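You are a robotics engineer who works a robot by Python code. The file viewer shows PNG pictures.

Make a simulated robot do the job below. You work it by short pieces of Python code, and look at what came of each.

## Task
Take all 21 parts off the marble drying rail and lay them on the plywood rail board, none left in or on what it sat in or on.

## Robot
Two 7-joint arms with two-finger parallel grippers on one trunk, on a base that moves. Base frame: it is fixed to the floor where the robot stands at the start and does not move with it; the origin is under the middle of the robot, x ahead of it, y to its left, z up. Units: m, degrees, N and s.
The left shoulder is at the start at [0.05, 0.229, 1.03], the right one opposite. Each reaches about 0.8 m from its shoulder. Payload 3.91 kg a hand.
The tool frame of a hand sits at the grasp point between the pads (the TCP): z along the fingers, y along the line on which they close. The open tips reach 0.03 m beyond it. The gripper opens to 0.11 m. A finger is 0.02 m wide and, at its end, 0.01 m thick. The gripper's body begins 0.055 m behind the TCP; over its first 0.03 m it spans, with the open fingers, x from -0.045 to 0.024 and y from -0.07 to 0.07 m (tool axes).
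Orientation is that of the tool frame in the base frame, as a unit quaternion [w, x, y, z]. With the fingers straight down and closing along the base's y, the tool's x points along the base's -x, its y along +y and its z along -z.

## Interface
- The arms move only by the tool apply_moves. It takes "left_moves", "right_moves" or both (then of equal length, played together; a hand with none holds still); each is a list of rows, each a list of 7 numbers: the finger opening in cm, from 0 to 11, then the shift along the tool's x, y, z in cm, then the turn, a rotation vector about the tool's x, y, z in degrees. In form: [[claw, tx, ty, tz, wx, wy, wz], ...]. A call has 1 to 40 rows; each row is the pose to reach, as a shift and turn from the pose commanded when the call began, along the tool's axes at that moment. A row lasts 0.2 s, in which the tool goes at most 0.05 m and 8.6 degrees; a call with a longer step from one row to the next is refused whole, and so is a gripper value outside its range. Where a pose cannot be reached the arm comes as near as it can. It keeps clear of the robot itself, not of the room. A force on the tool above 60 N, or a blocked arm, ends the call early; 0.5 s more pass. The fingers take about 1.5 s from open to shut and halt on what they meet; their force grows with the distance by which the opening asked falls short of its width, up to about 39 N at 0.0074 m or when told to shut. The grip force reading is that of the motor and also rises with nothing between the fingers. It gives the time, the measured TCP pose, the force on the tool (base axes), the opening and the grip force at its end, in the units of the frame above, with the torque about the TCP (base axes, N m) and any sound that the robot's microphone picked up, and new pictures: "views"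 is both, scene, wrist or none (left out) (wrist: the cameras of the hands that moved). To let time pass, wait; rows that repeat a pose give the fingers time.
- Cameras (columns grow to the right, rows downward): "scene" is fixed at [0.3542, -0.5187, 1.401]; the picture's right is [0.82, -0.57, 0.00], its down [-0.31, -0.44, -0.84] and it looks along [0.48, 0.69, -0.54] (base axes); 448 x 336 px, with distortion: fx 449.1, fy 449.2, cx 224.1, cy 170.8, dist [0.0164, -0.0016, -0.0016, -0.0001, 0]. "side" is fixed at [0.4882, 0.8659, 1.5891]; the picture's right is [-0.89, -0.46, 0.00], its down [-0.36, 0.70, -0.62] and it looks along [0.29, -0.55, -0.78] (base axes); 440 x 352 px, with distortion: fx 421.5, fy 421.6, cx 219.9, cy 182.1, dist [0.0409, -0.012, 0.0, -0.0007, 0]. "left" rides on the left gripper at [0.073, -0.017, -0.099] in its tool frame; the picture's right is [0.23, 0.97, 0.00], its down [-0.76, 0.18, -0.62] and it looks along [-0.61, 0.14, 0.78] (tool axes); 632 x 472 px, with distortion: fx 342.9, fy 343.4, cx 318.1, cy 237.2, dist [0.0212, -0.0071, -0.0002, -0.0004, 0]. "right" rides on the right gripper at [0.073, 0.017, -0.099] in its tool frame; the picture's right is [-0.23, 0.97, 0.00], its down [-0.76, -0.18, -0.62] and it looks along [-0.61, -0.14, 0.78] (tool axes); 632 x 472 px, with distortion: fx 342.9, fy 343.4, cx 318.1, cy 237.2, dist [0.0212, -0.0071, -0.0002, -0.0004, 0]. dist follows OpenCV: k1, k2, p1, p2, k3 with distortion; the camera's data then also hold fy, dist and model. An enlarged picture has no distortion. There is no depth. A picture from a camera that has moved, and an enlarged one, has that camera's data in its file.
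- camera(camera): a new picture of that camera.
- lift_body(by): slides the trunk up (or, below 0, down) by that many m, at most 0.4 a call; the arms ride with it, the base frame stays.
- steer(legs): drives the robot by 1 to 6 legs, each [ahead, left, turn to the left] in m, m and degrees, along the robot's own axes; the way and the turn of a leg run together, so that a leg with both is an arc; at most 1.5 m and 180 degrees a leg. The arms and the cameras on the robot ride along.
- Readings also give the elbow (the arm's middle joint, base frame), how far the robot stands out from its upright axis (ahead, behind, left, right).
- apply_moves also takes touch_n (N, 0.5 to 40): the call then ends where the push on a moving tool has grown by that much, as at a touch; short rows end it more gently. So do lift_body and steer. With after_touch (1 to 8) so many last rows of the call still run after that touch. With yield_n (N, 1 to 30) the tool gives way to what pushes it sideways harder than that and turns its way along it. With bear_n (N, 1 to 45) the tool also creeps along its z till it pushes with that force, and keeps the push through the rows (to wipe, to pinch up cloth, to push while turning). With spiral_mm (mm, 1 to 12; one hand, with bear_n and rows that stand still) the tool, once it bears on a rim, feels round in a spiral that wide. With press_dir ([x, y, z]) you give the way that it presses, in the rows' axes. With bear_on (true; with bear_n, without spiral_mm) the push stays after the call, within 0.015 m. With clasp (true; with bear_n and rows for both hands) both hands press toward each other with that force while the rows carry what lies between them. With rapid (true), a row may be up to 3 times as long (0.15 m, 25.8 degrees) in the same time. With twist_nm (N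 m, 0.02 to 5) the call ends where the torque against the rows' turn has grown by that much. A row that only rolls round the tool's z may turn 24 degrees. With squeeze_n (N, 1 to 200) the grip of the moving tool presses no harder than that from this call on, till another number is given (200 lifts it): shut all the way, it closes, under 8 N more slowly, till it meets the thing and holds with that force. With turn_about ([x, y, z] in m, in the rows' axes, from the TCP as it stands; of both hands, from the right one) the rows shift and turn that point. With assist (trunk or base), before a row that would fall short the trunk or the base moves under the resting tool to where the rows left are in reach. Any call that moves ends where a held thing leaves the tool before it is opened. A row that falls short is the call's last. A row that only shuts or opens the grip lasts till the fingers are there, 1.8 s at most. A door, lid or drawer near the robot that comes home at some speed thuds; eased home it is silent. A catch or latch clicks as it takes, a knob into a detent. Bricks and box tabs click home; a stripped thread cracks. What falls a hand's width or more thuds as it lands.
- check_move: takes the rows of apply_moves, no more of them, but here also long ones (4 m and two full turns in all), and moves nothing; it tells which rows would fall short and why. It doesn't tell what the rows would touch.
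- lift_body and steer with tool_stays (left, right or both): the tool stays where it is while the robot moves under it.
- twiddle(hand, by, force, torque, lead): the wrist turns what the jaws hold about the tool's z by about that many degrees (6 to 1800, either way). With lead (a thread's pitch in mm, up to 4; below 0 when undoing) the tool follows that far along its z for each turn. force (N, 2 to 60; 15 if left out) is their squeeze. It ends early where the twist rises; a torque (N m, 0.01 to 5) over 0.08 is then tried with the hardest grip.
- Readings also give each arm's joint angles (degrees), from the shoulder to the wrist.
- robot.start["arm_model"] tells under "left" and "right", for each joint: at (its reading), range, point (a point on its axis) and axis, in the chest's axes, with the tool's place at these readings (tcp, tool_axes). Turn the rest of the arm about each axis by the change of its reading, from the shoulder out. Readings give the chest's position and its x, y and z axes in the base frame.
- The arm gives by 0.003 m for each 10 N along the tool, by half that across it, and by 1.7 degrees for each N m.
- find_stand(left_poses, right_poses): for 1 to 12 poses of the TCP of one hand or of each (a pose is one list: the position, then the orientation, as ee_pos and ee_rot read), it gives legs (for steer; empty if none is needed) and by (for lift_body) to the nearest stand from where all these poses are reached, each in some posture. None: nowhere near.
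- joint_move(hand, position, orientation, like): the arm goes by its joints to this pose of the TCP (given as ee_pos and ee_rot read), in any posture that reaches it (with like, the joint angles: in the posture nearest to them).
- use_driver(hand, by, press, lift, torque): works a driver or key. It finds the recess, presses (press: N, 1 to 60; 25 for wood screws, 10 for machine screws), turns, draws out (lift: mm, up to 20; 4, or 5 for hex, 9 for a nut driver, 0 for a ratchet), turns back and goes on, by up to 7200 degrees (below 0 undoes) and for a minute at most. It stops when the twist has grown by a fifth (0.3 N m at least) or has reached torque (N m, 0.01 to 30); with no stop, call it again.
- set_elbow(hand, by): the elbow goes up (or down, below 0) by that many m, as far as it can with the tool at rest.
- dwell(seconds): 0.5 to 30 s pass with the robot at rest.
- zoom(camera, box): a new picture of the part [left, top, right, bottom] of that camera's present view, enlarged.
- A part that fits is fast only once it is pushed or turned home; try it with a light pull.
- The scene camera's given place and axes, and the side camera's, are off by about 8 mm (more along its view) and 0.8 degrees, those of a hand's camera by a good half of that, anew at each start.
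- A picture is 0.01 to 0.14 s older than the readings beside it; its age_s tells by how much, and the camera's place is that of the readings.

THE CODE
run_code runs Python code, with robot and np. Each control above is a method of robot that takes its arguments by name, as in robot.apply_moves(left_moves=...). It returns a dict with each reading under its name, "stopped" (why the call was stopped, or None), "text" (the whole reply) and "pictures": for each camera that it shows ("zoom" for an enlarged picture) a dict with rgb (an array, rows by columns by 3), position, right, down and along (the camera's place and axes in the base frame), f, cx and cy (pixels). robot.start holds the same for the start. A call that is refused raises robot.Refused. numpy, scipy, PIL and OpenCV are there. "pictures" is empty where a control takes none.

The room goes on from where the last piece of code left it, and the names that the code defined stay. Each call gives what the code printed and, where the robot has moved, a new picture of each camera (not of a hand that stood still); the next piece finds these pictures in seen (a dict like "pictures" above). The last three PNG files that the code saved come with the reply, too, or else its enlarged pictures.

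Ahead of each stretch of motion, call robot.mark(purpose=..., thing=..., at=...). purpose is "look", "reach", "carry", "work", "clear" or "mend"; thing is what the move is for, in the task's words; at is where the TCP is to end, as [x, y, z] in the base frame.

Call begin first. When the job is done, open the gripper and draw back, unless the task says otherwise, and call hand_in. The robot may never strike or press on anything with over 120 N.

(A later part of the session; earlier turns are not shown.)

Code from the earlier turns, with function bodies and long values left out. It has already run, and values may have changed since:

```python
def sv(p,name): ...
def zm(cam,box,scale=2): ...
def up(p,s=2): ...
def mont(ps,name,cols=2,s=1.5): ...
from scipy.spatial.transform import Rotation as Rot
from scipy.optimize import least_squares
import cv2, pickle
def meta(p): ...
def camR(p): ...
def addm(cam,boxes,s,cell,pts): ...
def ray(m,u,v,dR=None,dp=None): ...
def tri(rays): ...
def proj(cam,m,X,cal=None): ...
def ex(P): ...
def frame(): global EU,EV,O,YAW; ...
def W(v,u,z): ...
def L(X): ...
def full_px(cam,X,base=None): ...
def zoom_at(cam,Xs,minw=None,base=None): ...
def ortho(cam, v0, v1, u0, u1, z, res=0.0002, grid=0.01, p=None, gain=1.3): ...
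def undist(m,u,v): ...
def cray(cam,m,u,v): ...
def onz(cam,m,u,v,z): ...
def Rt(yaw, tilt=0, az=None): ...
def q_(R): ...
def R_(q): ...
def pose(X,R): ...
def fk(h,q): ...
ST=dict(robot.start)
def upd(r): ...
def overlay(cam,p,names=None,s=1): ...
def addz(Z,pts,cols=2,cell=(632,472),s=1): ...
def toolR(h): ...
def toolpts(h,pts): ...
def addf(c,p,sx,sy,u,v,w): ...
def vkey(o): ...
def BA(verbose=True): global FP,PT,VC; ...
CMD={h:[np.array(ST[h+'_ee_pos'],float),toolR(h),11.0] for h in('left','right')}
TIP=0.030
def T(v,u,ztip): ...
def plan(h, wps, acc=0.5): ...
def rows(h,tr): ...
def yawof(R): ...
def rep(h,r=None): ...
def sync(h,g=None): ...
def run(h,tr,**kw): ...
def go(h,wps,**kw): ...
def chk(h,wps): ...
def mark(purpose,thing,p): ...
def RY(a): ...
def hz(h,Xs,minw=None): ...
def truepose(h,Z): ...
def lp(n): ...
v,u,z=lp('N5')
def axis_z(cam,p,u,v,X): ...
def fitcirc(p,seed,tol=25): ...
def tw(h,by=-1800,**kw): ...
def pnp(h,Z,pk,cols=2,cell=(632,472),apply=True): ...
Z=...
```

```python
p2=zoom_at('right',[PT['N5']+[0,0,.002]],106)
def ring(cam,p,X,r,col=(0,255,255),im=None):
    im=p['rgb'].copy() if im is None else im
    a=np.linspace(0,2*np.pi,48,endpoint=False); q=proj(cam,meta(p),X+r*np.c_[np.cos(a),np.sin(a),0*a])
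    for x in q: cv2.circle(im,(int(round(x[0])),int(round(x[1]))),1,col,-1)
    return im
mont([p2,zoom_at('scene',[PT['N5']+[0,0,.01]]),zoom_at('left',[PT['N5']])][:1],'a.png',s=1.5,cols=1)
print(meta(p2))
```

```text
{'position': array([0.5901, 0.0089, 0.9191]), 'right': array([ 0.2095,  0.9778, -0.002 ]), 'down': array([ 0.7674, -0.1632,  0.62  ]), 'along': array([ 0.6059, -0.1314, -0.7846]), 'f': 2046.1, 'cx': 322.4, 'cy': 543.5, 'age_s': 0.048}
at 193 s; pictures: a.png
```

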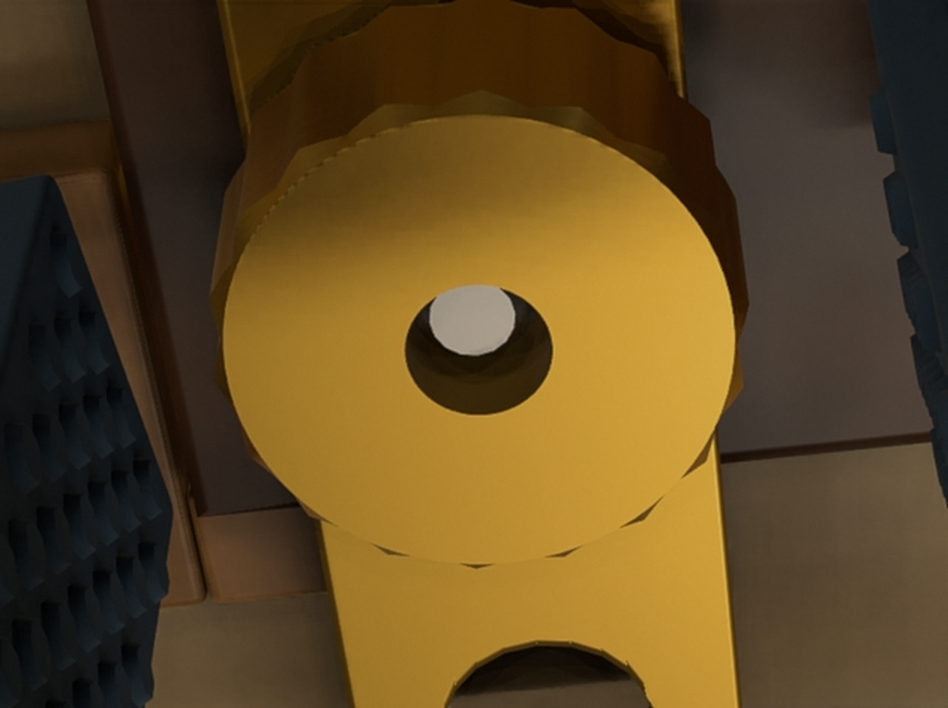

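```python
mark('work','thumb nut of the right strap',T(0,-223.3,805))
def grip(h,g=0,sq=15,n=1,**kw):
    tr=[(CMD[h][0],CMD[h][1],g)]*n
    return run(h,tr,squeeze_n=sq,**kw)
grip('right',0,15,2)
p0=CMD['right'][0].copy()
r=go('right',[dict(p=p0+[0,0,.014],v=.012)],touch_n=4)
mont([zoom_at('right',[PT['N5']+[0,0,.002]],200),zoom_at('side',[PT['N5']+[0,0,.01]])],'a.png',s=1)
```

```text
right t 194.2 tip [  -0.9 -222.6  790.5] err [-1.   0.   0.7] yaw 6.4 z [-0.002 -0.004] F [2.2, -1.8, 0.6] M [-0.07, -0.01, 0.0] w 0.0234 gf 14.6 j [56.6, 58.0, -57.9, 132.5, -100.7, 103.7, -117.6] stop None
    right joints allow a turn about the tool's z of: [290.0, -50.0]
right t 195.8 tip [  -0.9 -221.3  805.3] err [-1.   1.3  1.5] yaw 6.4 z [-0.002 -0.002] F [0.3, -0.4, 0.1] M [0.01, -0.01, 0.01] w 0.0234 gf 14.8 j [61.2, 58.6, -60.2, 132.6, -97.6, 103.3, -116.7] stop None
    right joints allow a turn about the tool's z of: [290.0, -50.0]
at 196 s; pictures: scene, right, side, a.png
```

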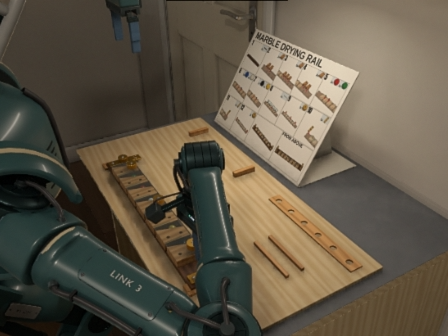

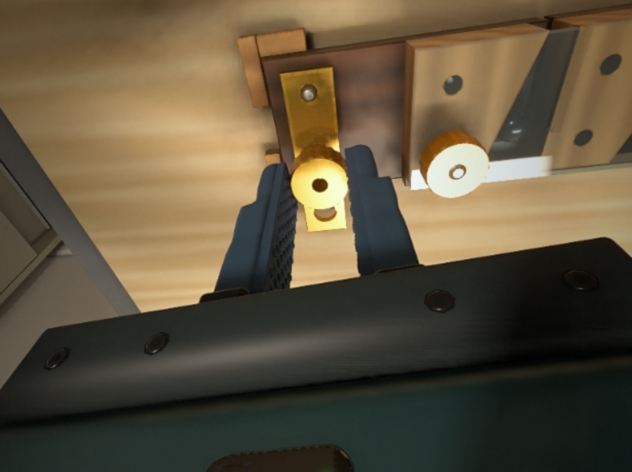

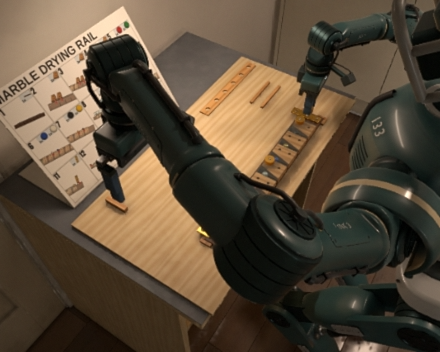

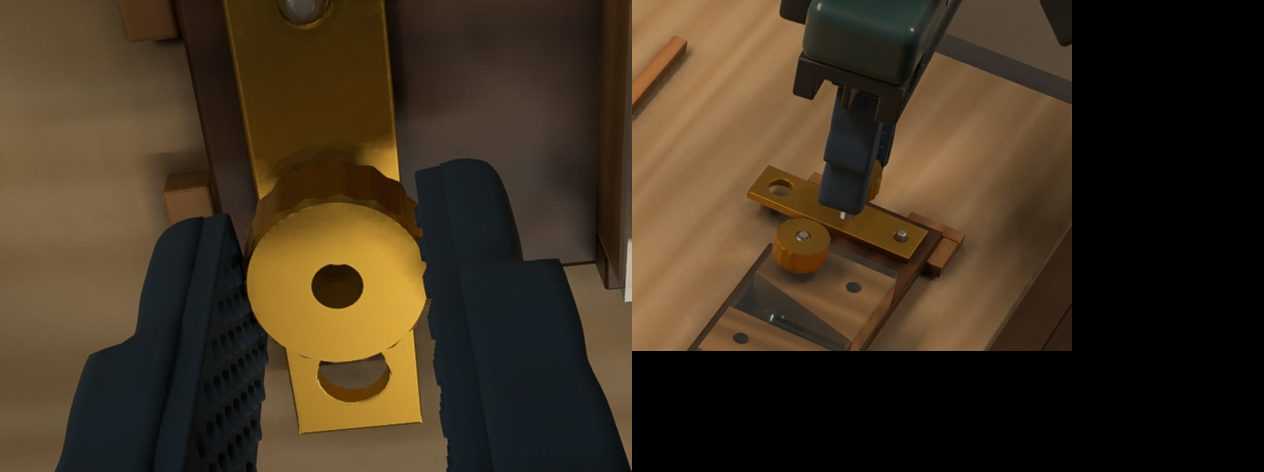

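```python
mark('carry','thumb nut of the right strap',T(85,-322,773))
go('right',[dict(p=T(0,-224,820),v=.1,r=.012),dict(p=T(85,-322,815),R=RY(0),r=.025),dict(p=T(85,-322,779),v=.1)])
r=go('right',[dict(p=T(85,-322,768),v=.012)],touch_n=2.5)
mont([zoom_at('right',[T(85,-322,750)],250),zoom_at('side',[T(85,-322,750)])],'a.png',s=1)
```

```text
right t 197.6 tip [  84.5 -320.7  778.9] err [-0.5  1.3 -0.1] yaw 0.4 z [-0.    -0.004] F [-0.4, 0.1, -1.2] M [0.02, 0.0, 0.0] w 0.0234 gf 14.3 j [58.5, 65.1, -59.0, 111.3, -101.4, 96.5, -138.0] stop None
    right joints allow a turn about the tool's z of: [310.0, -30.0]
right t 199.0 tip [  83.9 -320.8  772.1] err [0. 0. 0.] yaw 0.4 z [ 0.002 -0.004] F [-0.4, 0.0, -0.2] M [0.01, 0.03, -0.02] w 0.0234 gf 14.5 j [58.0, 65.2, -59.2, 111.2, -101.8, 95.8, -138.1] stop stopped in row 5 (right hand): the force on the tool changed by as much as was asked; the commanded pose now lies on the row's line, as far along as the tool got
    right joints allow a turn about the tool's z of: [310.0, -30.0] | stopped in row 5 (right hand): the force on the tool changed by as much as was asked; the commanded pose now lies on the row's line, as far along as the tool got
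at 199 s; pictures: scene, right, side, a.png
```

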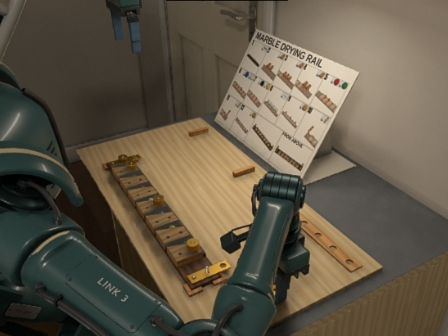

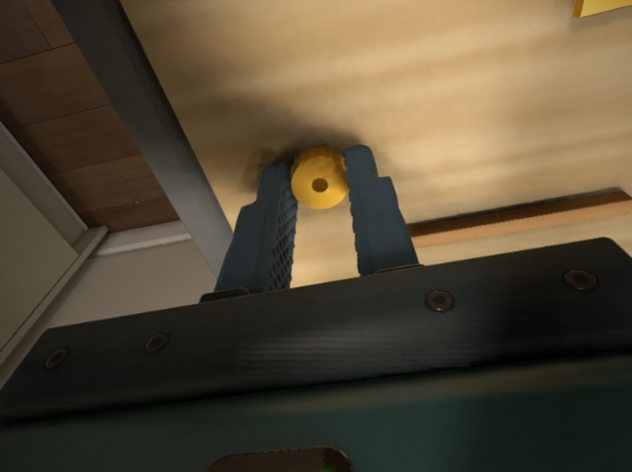

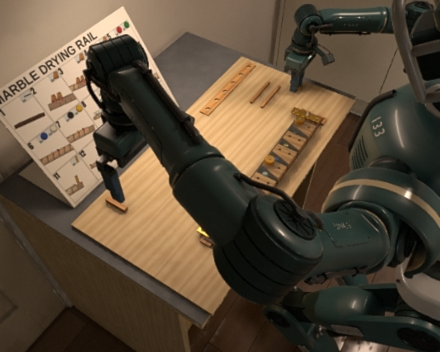

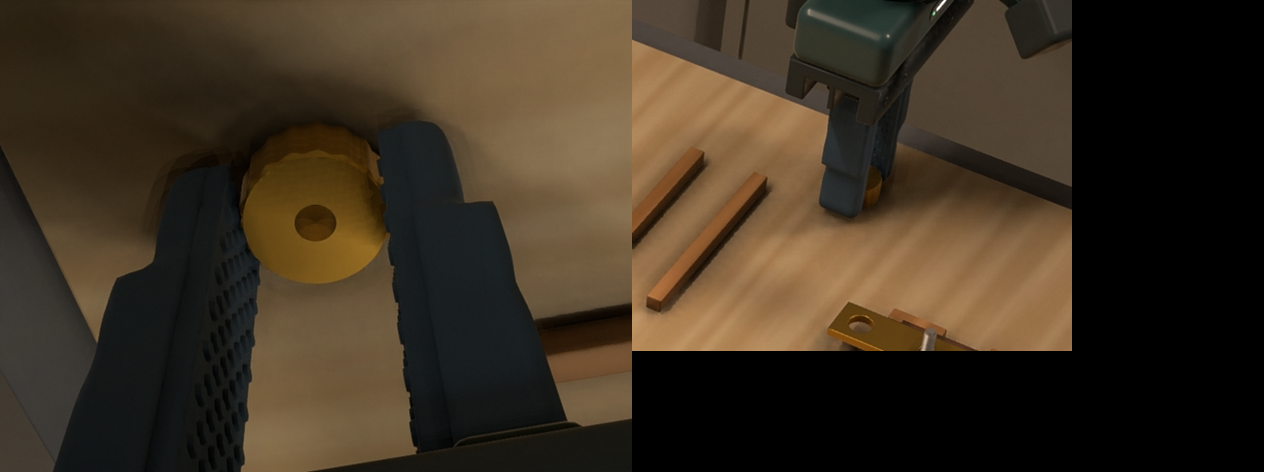

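```python
def release(h,g):
    return [(CMD[h][0],CMD[h][1],g)]
def seq(h,first,wps,**kw):
    # rows that only open, then a path, in one call
    c=list(CMD[h]); CMD[h]=list(first[-1]); tr=plan(h,wps); CMD[h]=c
    return run(h,first+tr,**kw)
def here(h): l=L(CMD[h][0])*1000; l[2]-=TIP*1000; return l
l=here('right')
mark('clear','thumb nut of the right strap',T(l[0],l[1],795))
seq('right',release('right',3.2),[dict(p=T(l[0],l[1],795),v=.12)])
mark('reach','right strap',T(4,-223.5,779.5))
go('right',[dict(p=T(70,-305,815),r=.02),dict(p=T(4,-223.5,818),R=RY(0),r=.02),dict(p=T(4,-223.5,786),v=.08)])
Z=[('right',zoom_at('right',[PT['N5'],PT['P5'],PT['H5'],PT['s5a'],PT['s5b'],PT['s5d']],250)),('right',zoom_at('right',[PT['N4'],PT['w7a'],PT['w6b']],220))]
mont([overlay(c,p) for c,p in Z],'a.png',s=1)
```

```text
right t 200.4 tip [  84.6 -321.2  796.2] err [ 0.7 -0.4  1.2] yaw 0.4 z [ 0.002 -0.004] F [0.8, 0.2, 0.7] M [0.0, 0.02, 0.01] w 0.0324 gf 0.0 j [60.4, 65.2, -57.7, 111.7, -99.6, 99.0, -137.7] stop None
    right joints allow a turn about the tool's z of: [310.0, -30.0]
right t 202.3 tip [   2.9 -223.6  786.8] err [-1.1 -0.1  0.8] yaw -0.1 z [-0.002  0.008] F [0.8, 0.4, 0.1] M [-0.05, 0.03, 0.0] w 0.0324 gf 0.0 j [57.8, 59.1, -60.3, 131.6, -101.0, 101.1, -112.2] stop None
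    right joints allow a turn about the tool's z of: [280.0, -60.0]
at 202 s; pictures: scene, right, side, a.png
```

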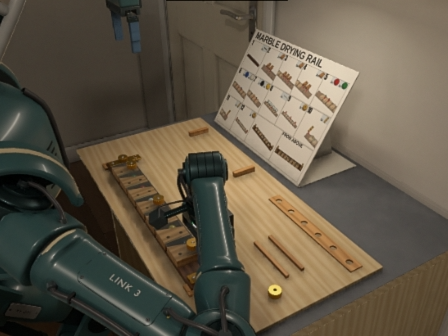

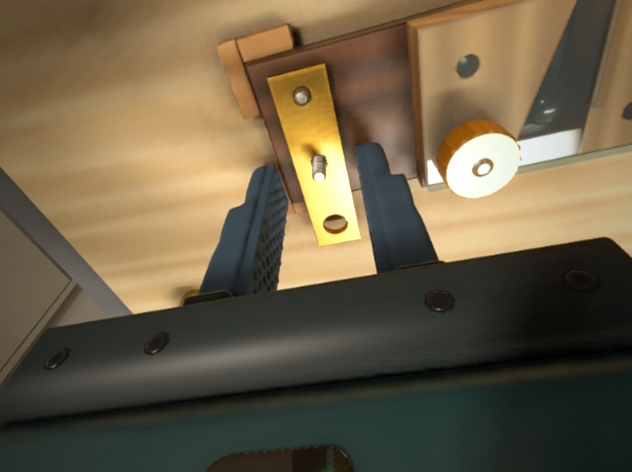

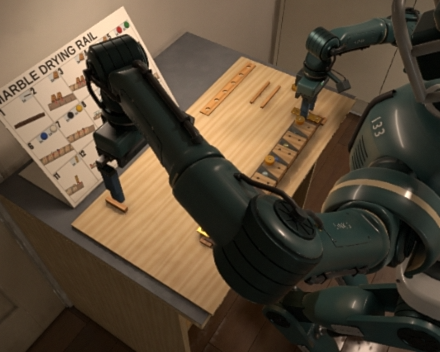

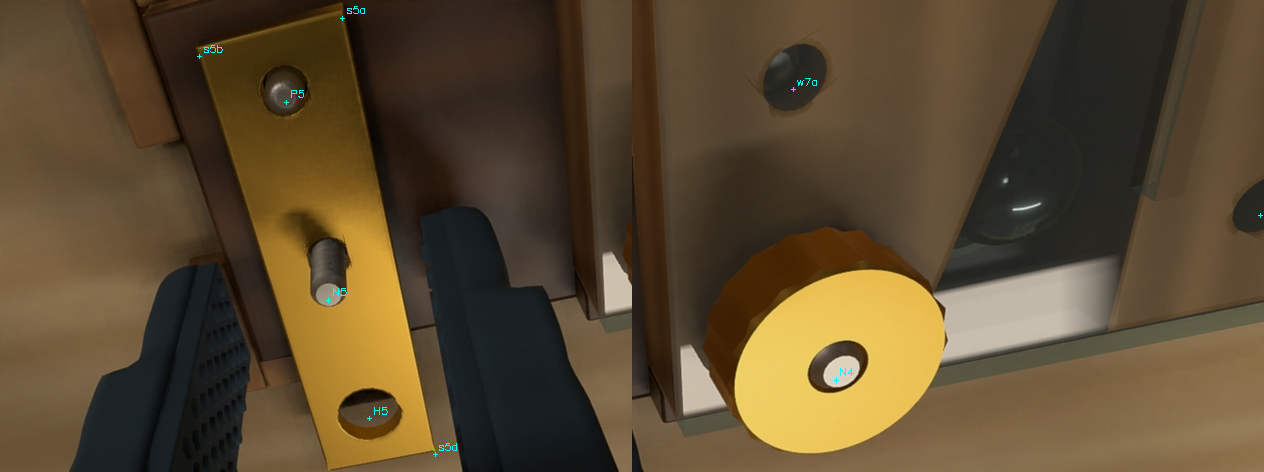

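```python
def rep(h,r=None):
    p=np.array(ST[h+'_ee_pos']); l=L(p)*1000; l[2]-=TIP*1000; R=toolR(h)
    print(h,'t',ST['t'],'tip',l.round(1),'err',((L(p)-L(CMD[h][0]))*1000).round(1),'yaw',round(yawof(R)-YAW,1),'F',ST[h+'_contact_force'],'w',ST[h+'_gripper_width'],'gf',ST[h+'_grip_force'],'j',[int(a) for a in ST[h+'_joint angles']],'stop',(ST['stopped'] or '')[:90])
    if r is not None:
        ex_=[l for l in r['text'].split('\n') if not l.startswith(('t:','left_','right_','trunk','robot x','stands','chest','left joints','right joints','stopped in row'))]
        if ex_: print('   ',' | '.join(ex_))
def touch(h,tgt,n=2.5,v=.012):
    # straight guarded move; keeps the commanded line and takes the height from the reading
    c=list(CMD[h]); r=go(h,[dict(p=tgt,v=v)],touch_n=n)
    if r['stopped']:
        z=CMD[h][0][2]; CMD[h]=[np.r_[tgt[:2],z],c[1],c[2]]
    return r
pnp('right',Z,[('P5',(286,96)),('N5',(328,294)),('w7a',(795,77)),('N4',(841,371))],apply=False)
r=touch('right',T(4,-223.5,775))
if r['stopped']:
    grip('right',0,18,2)
    l=here('right'); mark('carry','right strap',T(4,-300,768.5))
    r=go('right',[dict(p=T(l[0],l[1],l[2]+19),v=.02)],touch_n=6)
mont([zoom_at('right',[PT['N5']+[0,0,.002]],260),zoom_at('side',[PT['N5']+[0,0,.01]])],'a.png',s=1)
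```

```text
pnp tip [   4.1 -223.9  786.5] corr vs reading [ 1.1 -0.3 -0.3] vs cmd [ 0.1 -0.4  0.5] res 1.4 z [-0.0018  0.0086]
right t 203.9 tip [   6.2 -223.7  778.5] err [0. 0. 0.] yaw -0.1 F [0.4, -0.9, 0.2] w 0.0324 gf 0.0 j [57, 59, -60, 131, -102, 100, -112] stop stopped in row 5 (right hand): the force on the tool changed by as much as was asked; the 
right t 205.3 tip [   6.2 -223.8  778.5] err [ 2.2 -0.3  0. ] yaw -0.1 F [-0.4, -0.5, 0.2] w 0.0213 gf 19.2 j [56, 59, -60, 131, -102, 100, -112] stop 
right t 206.7 tip [   5.5 -223.3  798.3] err [1.5 0.2 0.8] yaw -0.1 F [-0.2, -0.1, -0.7] w 0.0213 gf 18.7 j [59, 58, -59, 131, -99, 102, -111] stop
at 207 s; pictures: scene, right, side, a.png
```

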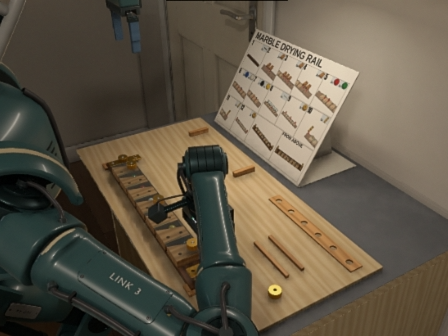

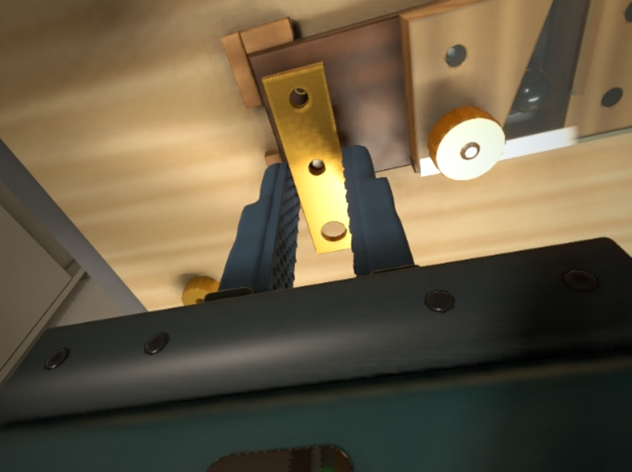

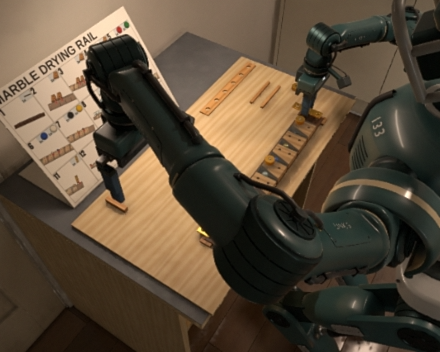

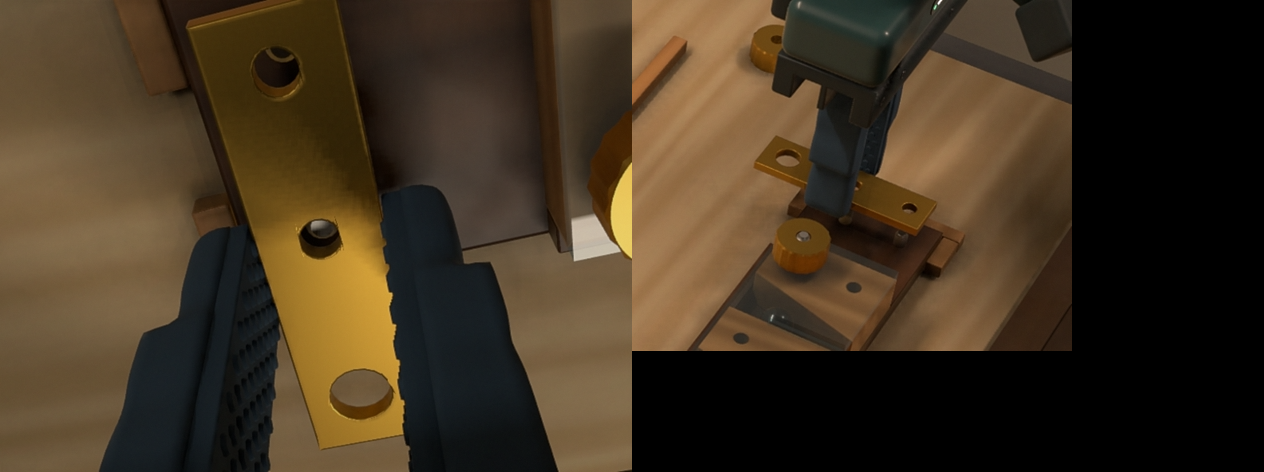

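```python
mark('carry','right strap',T(4,-298,768))
go('right',[dict(p=T(4,-226,808),v=.08,r=.008),dict(p=T(4,-298,806),v=.15,r=.02),dict(p=T(4,-298,774),v=.08)])
r=touch('right',T(4,-298,763))
if r['stopped']:
    l=here('right')
    mark('clear','right strap',T(l[0],l[1],795))
    seq('right',release('right',3.2),[dict(p=T(l[0],l[1],795),v=.12)])
    v,u,z=lp('N4')
    mark('reach','right thumb nut of the cover',T(v,u,803.5))
    go('right',[dict(p=T(4,-280,835),R=RY(-20),r=.03),dict(p=T(v,u,838),R=RY(-80),g=3.5,r=.02),dict(p=T(v,u,817),R=RY(-90),v=.08)])
    Z=[('right',zoom_at('right',[PT['N4'],PT['w7a'],PT['N5'],PT['P5']],250)),('right',zoom_at('right',[PT['N4'],PT['w6a'],PT['w6b']],220))]
    mont([overlay(c,p) for c,p in Z],'a.png',s=1)
```

```text
right t 208.3 tip [   3.3 -298.6  774.7] err [-0.7 -0.6  0.7] yaw -0.1 F [-0.7, 0.1, -0.6] w 0.0213 gf 19.0 j [52, 74, -57, 129, -99, 92, -126] stop 
right t 209.6 tip [   5.7 -298.7  767.9] err [0. 0. 0.] yaw -0.1 F [-0.2, -0.1, 0.1] w 0.0213 gf 18.8 j [51, 74, -58, 129, -100, 92, -127] stop stopped in row 4 (right hand): the force on the tool changed by as much as was asked; the 
right t 211.0 tip [   4.6 -297.8  797. ] err [0.6 0.2 2. ] yaw -0.1 F [-0.6, 0.6, -0.4] w 0.0321 gf 0.1 j [54, 73, -55, 130, -96, 96, -126] stop 
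right t 213.9 tip [   1.1 -166.4  818.1] err [1.  1.2 1.1] yaw -90.1 F [0.7, 1.4, -0.3] w 0.0354 gf 0.1 j [74, 48, -72, 130, -93, 100, -9] stop
at 214 s; pictures: scene, right, side, a.png
```

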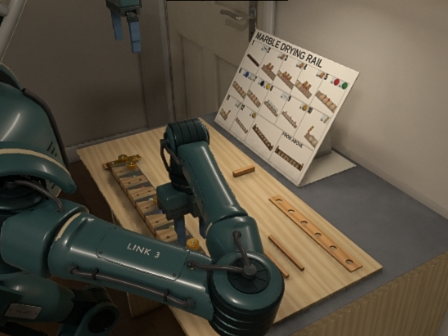

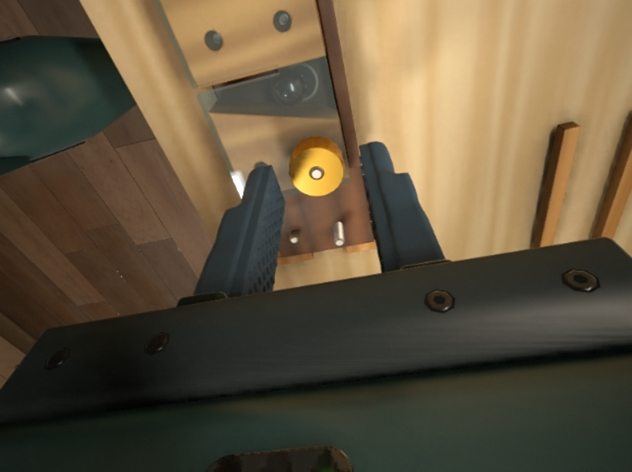

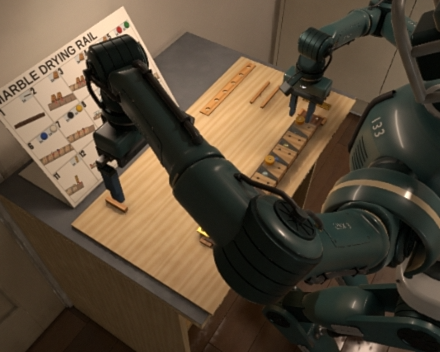

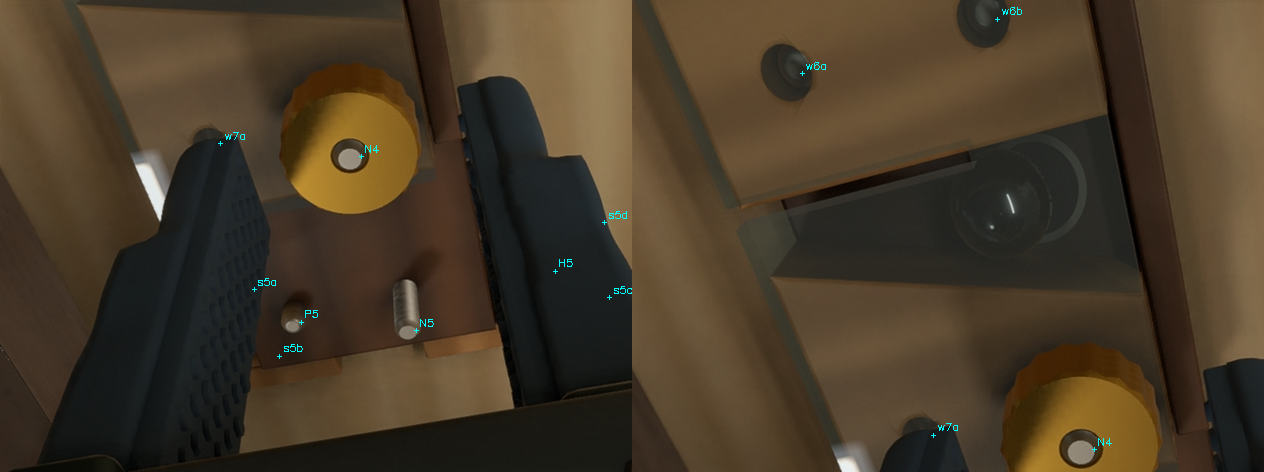

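```python
pk=[('N4',(350,159)),('P5',(293,325)),('N5',(407,331)),('w6a',(786,72)),('w6b',(983,20)),('N4',(1081,452))]
p,R=pnp('right',Z,pk,apply=False)
# nut centre in the tool frame, straight from this picture
o,d=cray('right',meta(Z[0][1]),350,159); X=o+d*(PT['N4'][2]-o[2])/d[2]; print((L(X)-L(ST['right_ee_pos']))*1000)
```

```text
pnp tip [   2.9 -166.9  817.1] corr vs reading [ 1.8 -0.5 -1. ] vs cmd [2.8 0.7 0.1] res 1.4 z [-0.004   0.0014]
[ -2.9952  -1.3126 -34.6888]
at 214 s; pictures: none, as the robot has not moved
```

```python
CMD['right'][0]=p
v,u,z=lp('N4')
go('right',[dict(p=T(v,u,811),R=RY(-90),v=.04,r=.004),dict(p=T(v,u,803),g=3.3,v=.04)])
mark('work','right thumb nut of the cover',T(v,u,806))
r=tw('right',by=-1500,lead=-0.7)
def nutview(h,n,name='a.png',extra=None):
    p2=zoom_at(h,[PT[n]+[0,0,.002]],130); mont([p2]+(extra or []),name,s=1); return p2
p2=nutview('right','N4')
```

```text
right t 215.1 tip [  -2.6 -167.3  805.1] err [-2.7  0.3  2.1] yaw -90.1 F [-0.3, -0.7, 0.4] w 0.0344 gf 0.0 j [72, 49, -73, 131, -95, 99, -9] stop 
right t 285.7 tip [  -2.  -166.1  809. ] err [0. 0. 0.] yaw 48.9 F [1.1, -0.6, 0.8] w 0.0371 gf 0.0 j [69, 48, -68, 131, -96, 103, -148] stop 
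    fingers rolled: -1040.0 | strokes: 7
wall 91
at 286 s; pictures: scene, right, side, a.png
```

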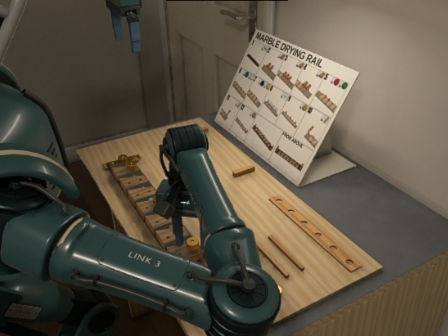

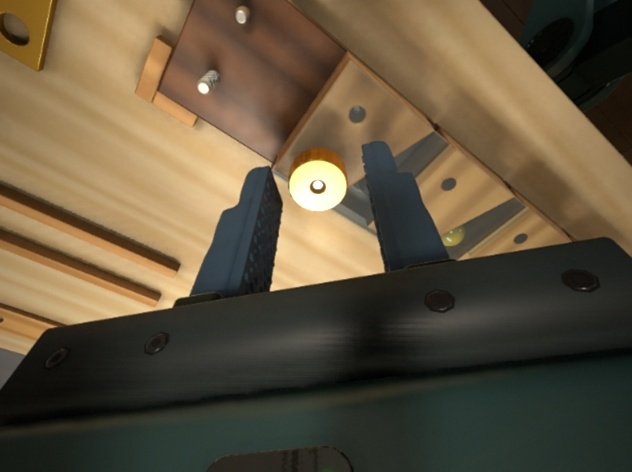

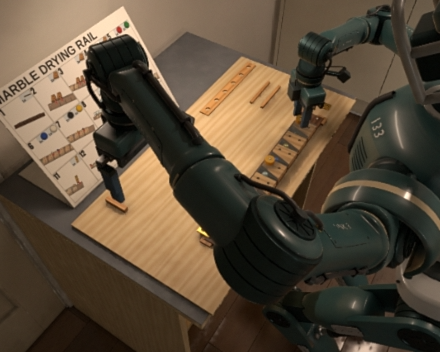

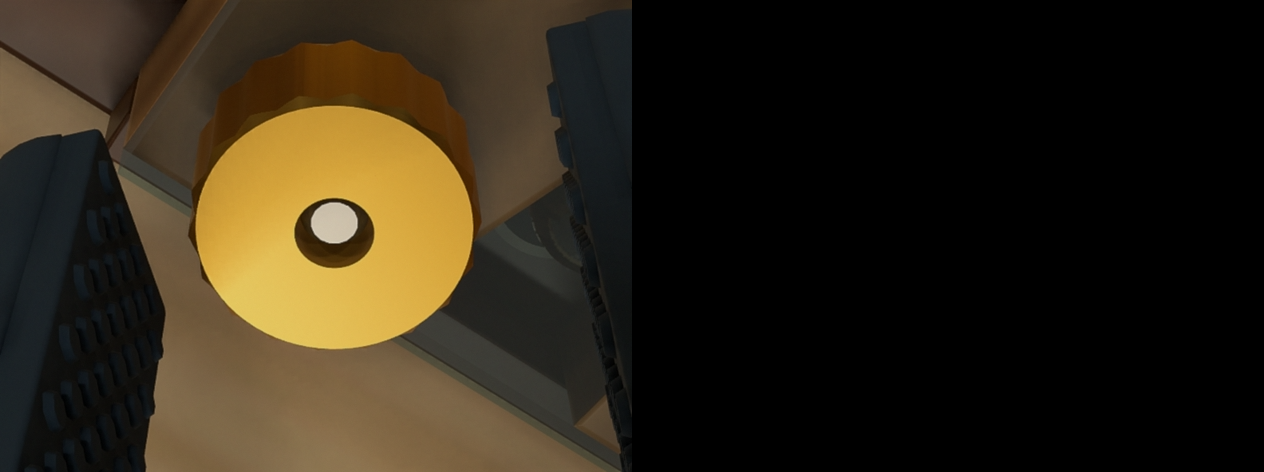

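```python
BIAS={'right':EV*.0013-EU*.0004+np.array([0,0,-.0003]),'left':np.zeros(3)}
def meas(h): return np.array(ST[h+'_ee_pos'],float)+BIAS[h]
def sync(h,g=None): CMD[h]=[meas(h),toolR(h),CMD[h][2] if g is None else g]
def rep(h,r=None):
    p=meas(h); l=L(p)*1000; l[2]-=TIP*1000; R=toolR(h)
    print(h,'t',ST['t'],'tip',l.round(1),'err',((L(p)-L(CMD[h][0]))*1000).round(1),'yaw',round(yawof(R)-YAW,1),'F',ST[h+'_contact_force'],'w',ST[h+'_gripper_width'],'gf',ST[h+'_grip_force'],'j',[int(a) for a in ST[h+'_joint angles']],'stop',(ST['stopped'] or '')[:90])
    if r is not None:
        ex_=[l for l in r['text'].split('\n') if not l.startswith(('t:','left_','right_','trunk','robot x','stands','chest','left joints','right joints','stopped in row'))]
        if ex_: print('   ',' | '.join(ex_))
r=tw('right',by=-480,lead=-0.3)
p2=zoom_at('right',[PT['N4']+[0,0,.002]],130)
if ST['right_gripper_width']>.028: grip('right',0,15,2)
p0=CMD['right'][0].copy()
r=go('right',[dict(p=p0+[0,0,.014],v=.015)],touch_n=4)
mont([p2,zoom_at('right',[PT['N4']+[0,0,.012]],200)],'a.png',s=1)
```

```text
right t 325.8 tip [   0.5 -166.7  814.8] err [0. 0. 0.] yaw -11.3 F [-1.5, 0.3, -0.8] w 0.0232 gf 18.2 j [72, 48, -71, 130, -94, 102, -88] stop it has come off its thread and is still held
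    fingers rolled: -480.0 | strokes: 4 | stopped: it has come off its thread and is still held
wall 50
right t 327.5 tip [   0.5 -167.   827.4] err [ 0.  -0.3 -1.4] yaw -11.4 F [0.6, 0.4, -0.2] w 0.0232 gf 0.0 j [77, 48, -73, 130, -91, 101, -87] stop
at 328 s; pictures: scene, right, side, a.png
```

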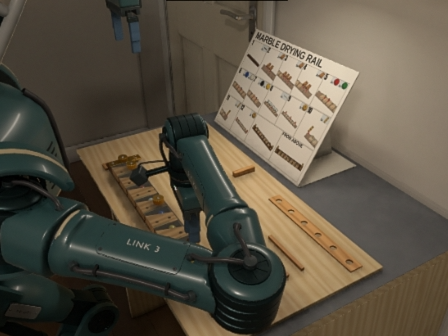

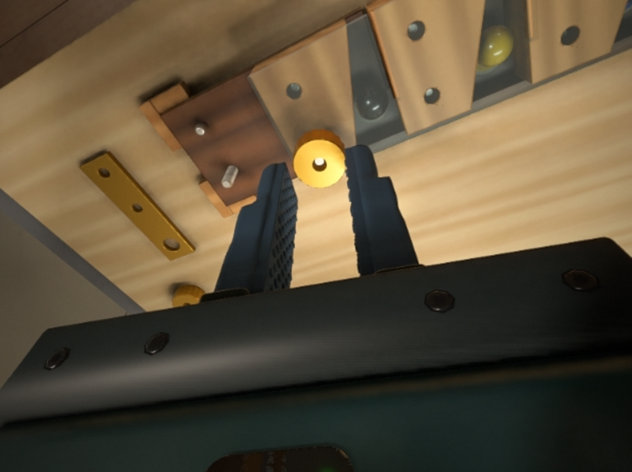

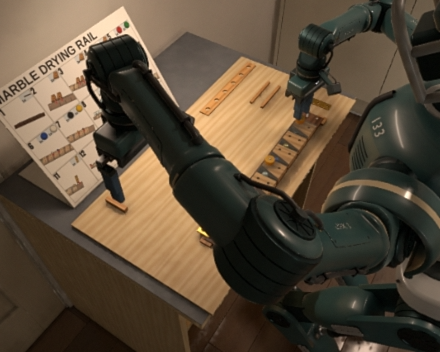

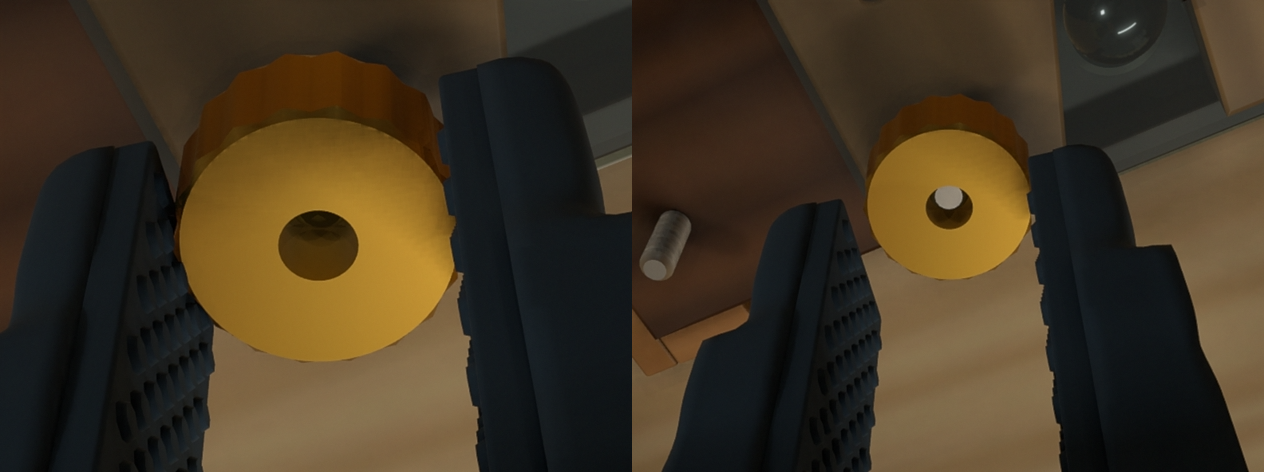

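```python
def tw(h,by=-1800,**kw):
    a=dict(force=20,torque=0.5,lead=-0.7); a.update(kw)
    r=upd(robot.twiddle(hand=h,by=by,**a)); held=ST[h+'_grip_force']>3
    sync(h,0 if held else ST[h+'_gripper_width']*100); rep(h,r); return held
l=here('right')
mark('mend','right thumb nut of the cover',T(l[0],l[1],808))
go('right',[dict(p=T(l[0],l[1],822),g=3.2,v=.03,r=0.002),dict(p=T(l[0],l[1],808),v=.04)])
grip('right',0,15,2)
mark('carry','right thumb nut of the cover',T(85,-272,773))
r=go('right',[dict(p=T(l[0],l[1],823),v=.02)],touch_n=5)
mont([zoom_at('right',[PT['N4']+[0,0,.012]],200)],'a.png',s=1,cols=1)
```

```text
right t 328.7 tip [   2.3 -168.4  806.4] err [ 1.8 -1.7 -1.6] yaw -11.3 F [0.5, -0.1, 0.1] w 0.0317 gf 0.0 j [75, 49, -75, 130, -94, 99, -88] stop 
right t 329.9 tip [   2.3 -168.3  806.4] err [ 1.8 -1.6 -1.6] yaw -11.3 F [-0.4, 0.2, -0.1] w 0.0232 gf 14.8 j [75, 49, -75, 130, -94, 99, -88] stop 
right t 331.1 tip [   0.6 -167.7  822.5] err [ 0.1 -1.  -0.5] yaw -11.3 F [-0.7, -0.4, -1.0] w 0.0232 gf 14.5 j [77, 49, -73, 130, -92, 100, -87] stop
at 331 s; pictures: scene, right, side, a.png
```

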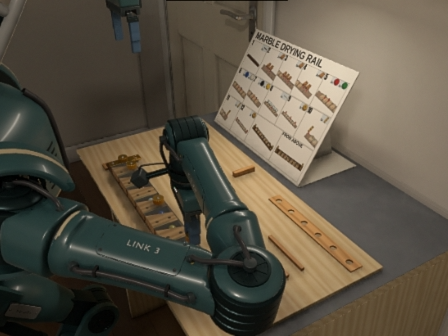

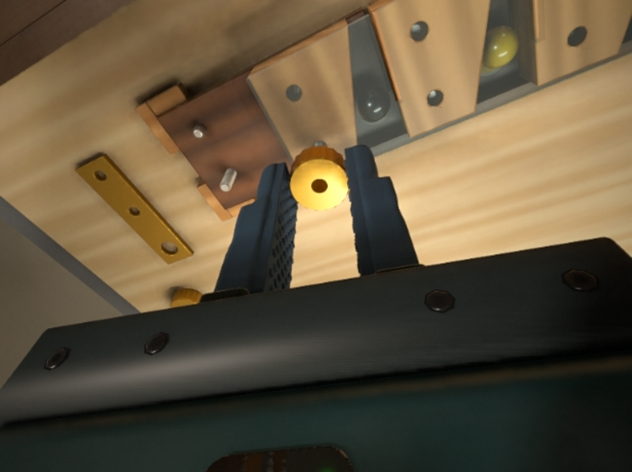

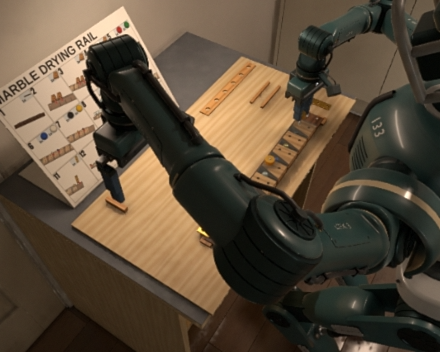

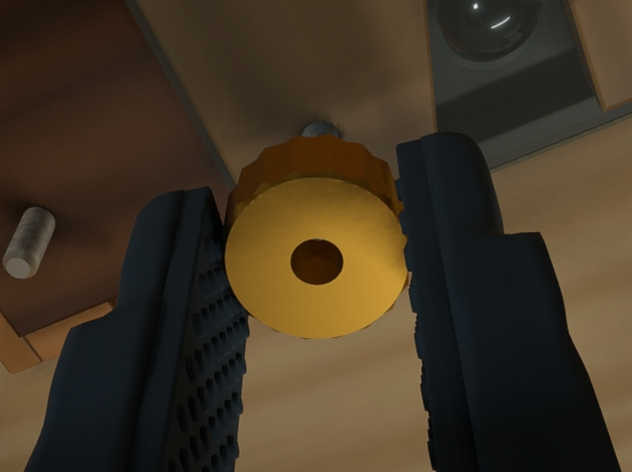

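```python
def lay(h,thing,via,v,u,ztouch,yaw,g,up=25,clear=7):
    mark('carry',thing,T(v,u,ztouch))
    go(h,via+[dict(p=T(v,u,ztouch+clear),R=RY(yaw),v=.09)])
    r=touch(h,T(v,u,ztouch-5))
    if not r['stopped']: return False
    l=here(h); mark('clear',thing,T(l[0],l[1],l[2]+up))
    seq(h,release(h,g),[dict(p=T(l[0],l[1],l[2]+up),v=.12)]); return True
l=here('right')
if lay('right','right thumb nut of the cover',[dict(p=T(l[0],l[1],832),v=.1,r=.008),dict(p=T(85,-268,818),R=RY(-20),r=.025)],85,-268,771.5,-20,3.3):
    v,u,z=lp('N3')
    mark('reach','middle thumb nut of the cover',T(v,u,803))
    go('right',[dict(p=T(80,-240,838),R=RY(-30),r=.03),dict(p=T(v,u,842),R=RY(-85),g=3.5,r=.02),dict(p=T(v,u,817),R=RY(-90),v=.08)])
    Z=[('right',zoom_at('right',[PT['N3'],PT['w4a'],PT['w5a'],PT['w5b']],250)),('right',zoom_at('right',[PT['N3'],PT['w3a'],PT['w3b']],220))]
    mont([overlay(c,p) for c,p in Z],'a.png',s=1)
```

```text
right t 333.1 tip [  85.6 -267.4  777.9] err [ 0.6  0.6 -0.6] yaw -19.7 F [0.1, 0.7, -0.9] w 0.0232 gf 14.7 j [71, 59, -74, 113, -99, 93, -108] stop 
right t 334.8 tip [  85.1 -268.5  770.6] err [0. 0. 0.] yaw -19.7 F [0.4, -0.2, -0.2] w 0.0232 gf 15.5 j [70, 60, -74, 113, -99, 92, -108] stop stopped in row 6 (right hand): the force on the tool changed by as much as was asked; the 
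right t 336.2 tip [  85.3 -267.   793.9] err [ 0.3  1.  -1.7] yaw -19.7 F [0.0, 0.3, 0.2] w 0.0333 gf 0.0 j [72, 59, -72, 113, -97, 95, -107] stop 
right t 339.0 tip [ -0.7  -2.4 817.3] err [-0.7 -2.4  0.3] yaw -89.9 F [0.8, 0.1, 0.8] w 0.0341 gf 0.1 j [84, 16, -84, 114, -93, 96, 8] stop
at 339 s; pictures: scene, right, side, a.png
```

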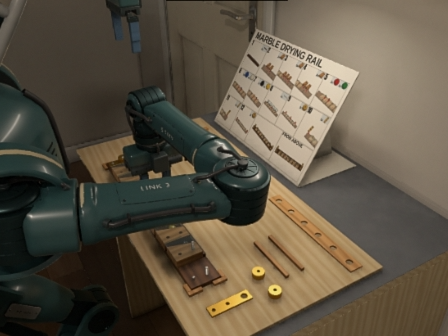

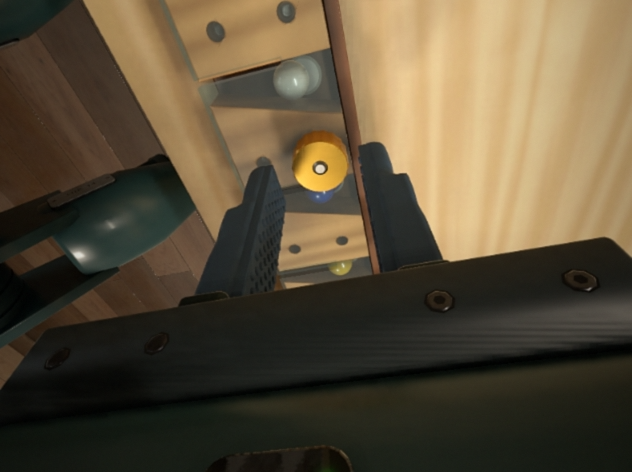

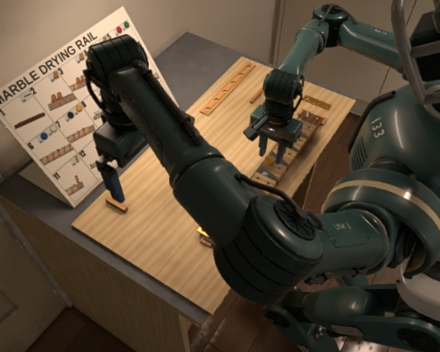

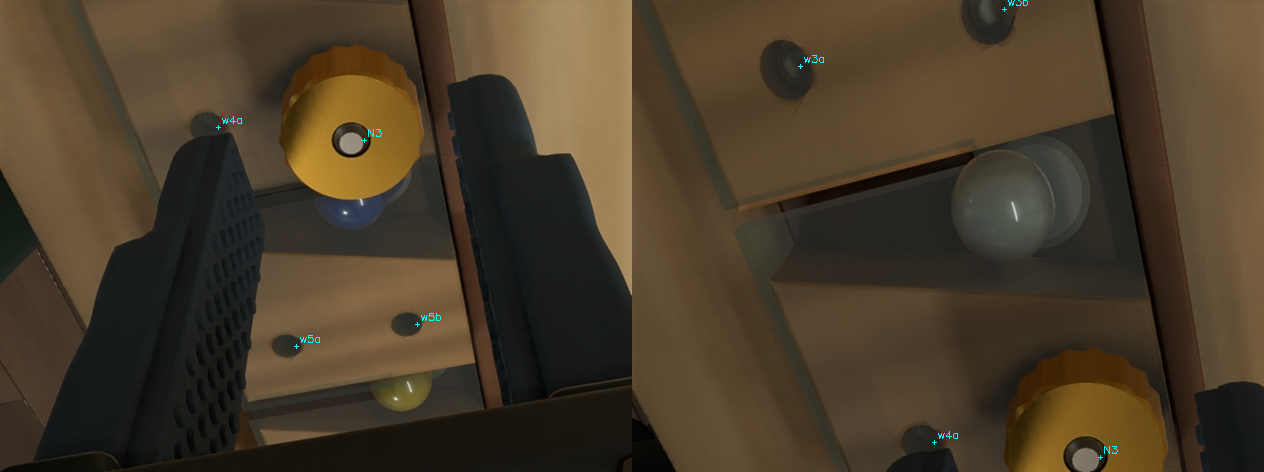

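```python
pk=[('N3',(351,143)),('w5a',(287,346)),('w5b',(406,324)),('w3a',(786,69)),('w3b',(988,15)),('N3',(1085,460))]
p,R=pnp('right',Z,pk,apply=False); CMD['right'][0]=p
v,u,z=lp('N3')
go('right',[dict(p=T(v,u,811),R=RY(-90),v=.04,r=.004),dict(p=T(v,u,803),g=3.3,v=.04)])
mark('work','middle thumb nut of the cover',T(v,u,806))
held=tw('right',by=-1500)
p2=nutview('right','N3')
```

```text
pnp tip [  0.2  -1.9 818.1] corr vs reading [2.2 0.1 0.5] vs cmd [ 0.2 -1.9  1.1] res 1.2 z [ 0.0042 -0.002 ]
right t 340.2 tip [ -0.2   1.1 802.2] err [-0.2  1.1 -0.8] yaw -90.0 F [0.0, -0.5, 2.5] w 0.0327 gf 0.1 j [83, 15, -85, 113, -95, 94, 8] stop 
right t 411.4 tip [  0.7  -0.8 804.9] err [0. 0. 0.] yaw 69.8 F [-0.3, 0.1, 0.0] w 0.0369 gf 0.0 j [85, 16, -87, 113, -92, 92, -152] stop 
    fingers rolled: -1060.0 | strokes: 7
at 411 s; pictures: scene, right, side, a.png
```

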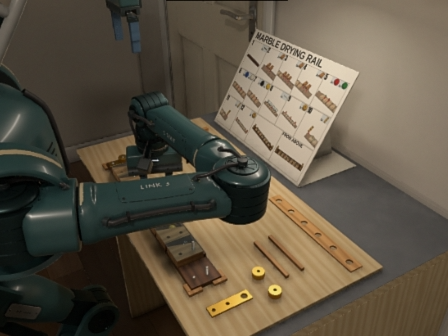

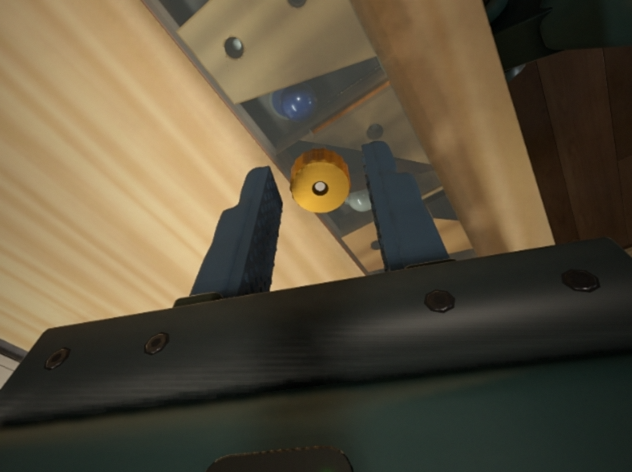

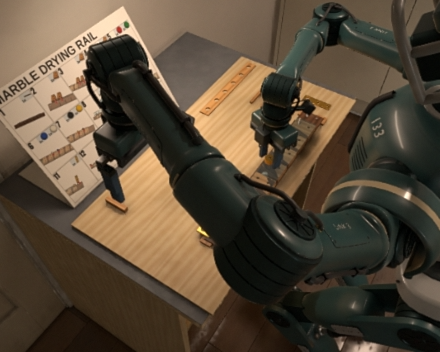

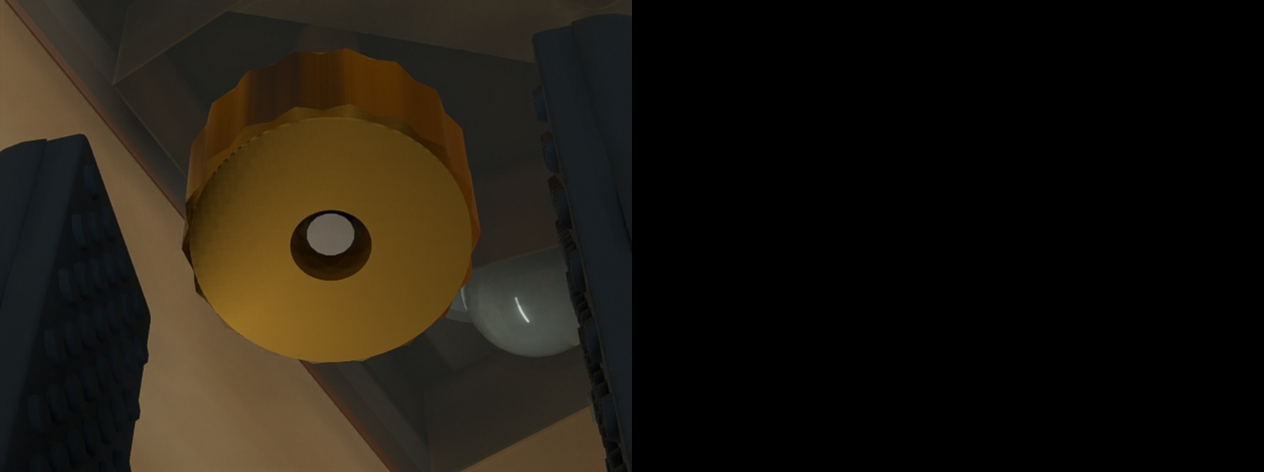

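```python
def nut_off(h,n,by,lead=-0.7):
    held=tw(h,by=by,lead=lead)
    if not held: grip(h,0,15,2)
    l=here(h); zt=lp(n)[2]+10
    r=go(h,[dict(p=T(l[0],l[1],zt),v=.02)],touch_n=5,squeeze_n=15)
    mont([zoom_at(h,[PT[n]+[0,0,.012]],200)],'a.png',s=1,cols=1)
    return r
r=nut_off('right','N3',-470,-0.9)
```

```text
right t 451.2 tip [  0.6  -0.8 811.7] err [0. 0. 0.] yaw 0.1 F [0.8, 0.0, 0.3] w 0.0232 gf 18.2 j [84, 16, -85, 113, -92, 94, -82] stop it has come off its thread and is still held
    fingers rolled: -470.0 | strokes: 4 | stopped: it has come off its thread and is still held
right t 452.3 tip [  1.6  -0.4 823.5] err [ 1.1  0.4 -0. ] yaw 0.1 F [0.0, -1.0, -0.2] w 0.0232 gf 16.9 j [85, 15, -83, 113, -90, 95, -82] stop
at 452 s; pictures: scene, right, side, a.png
```

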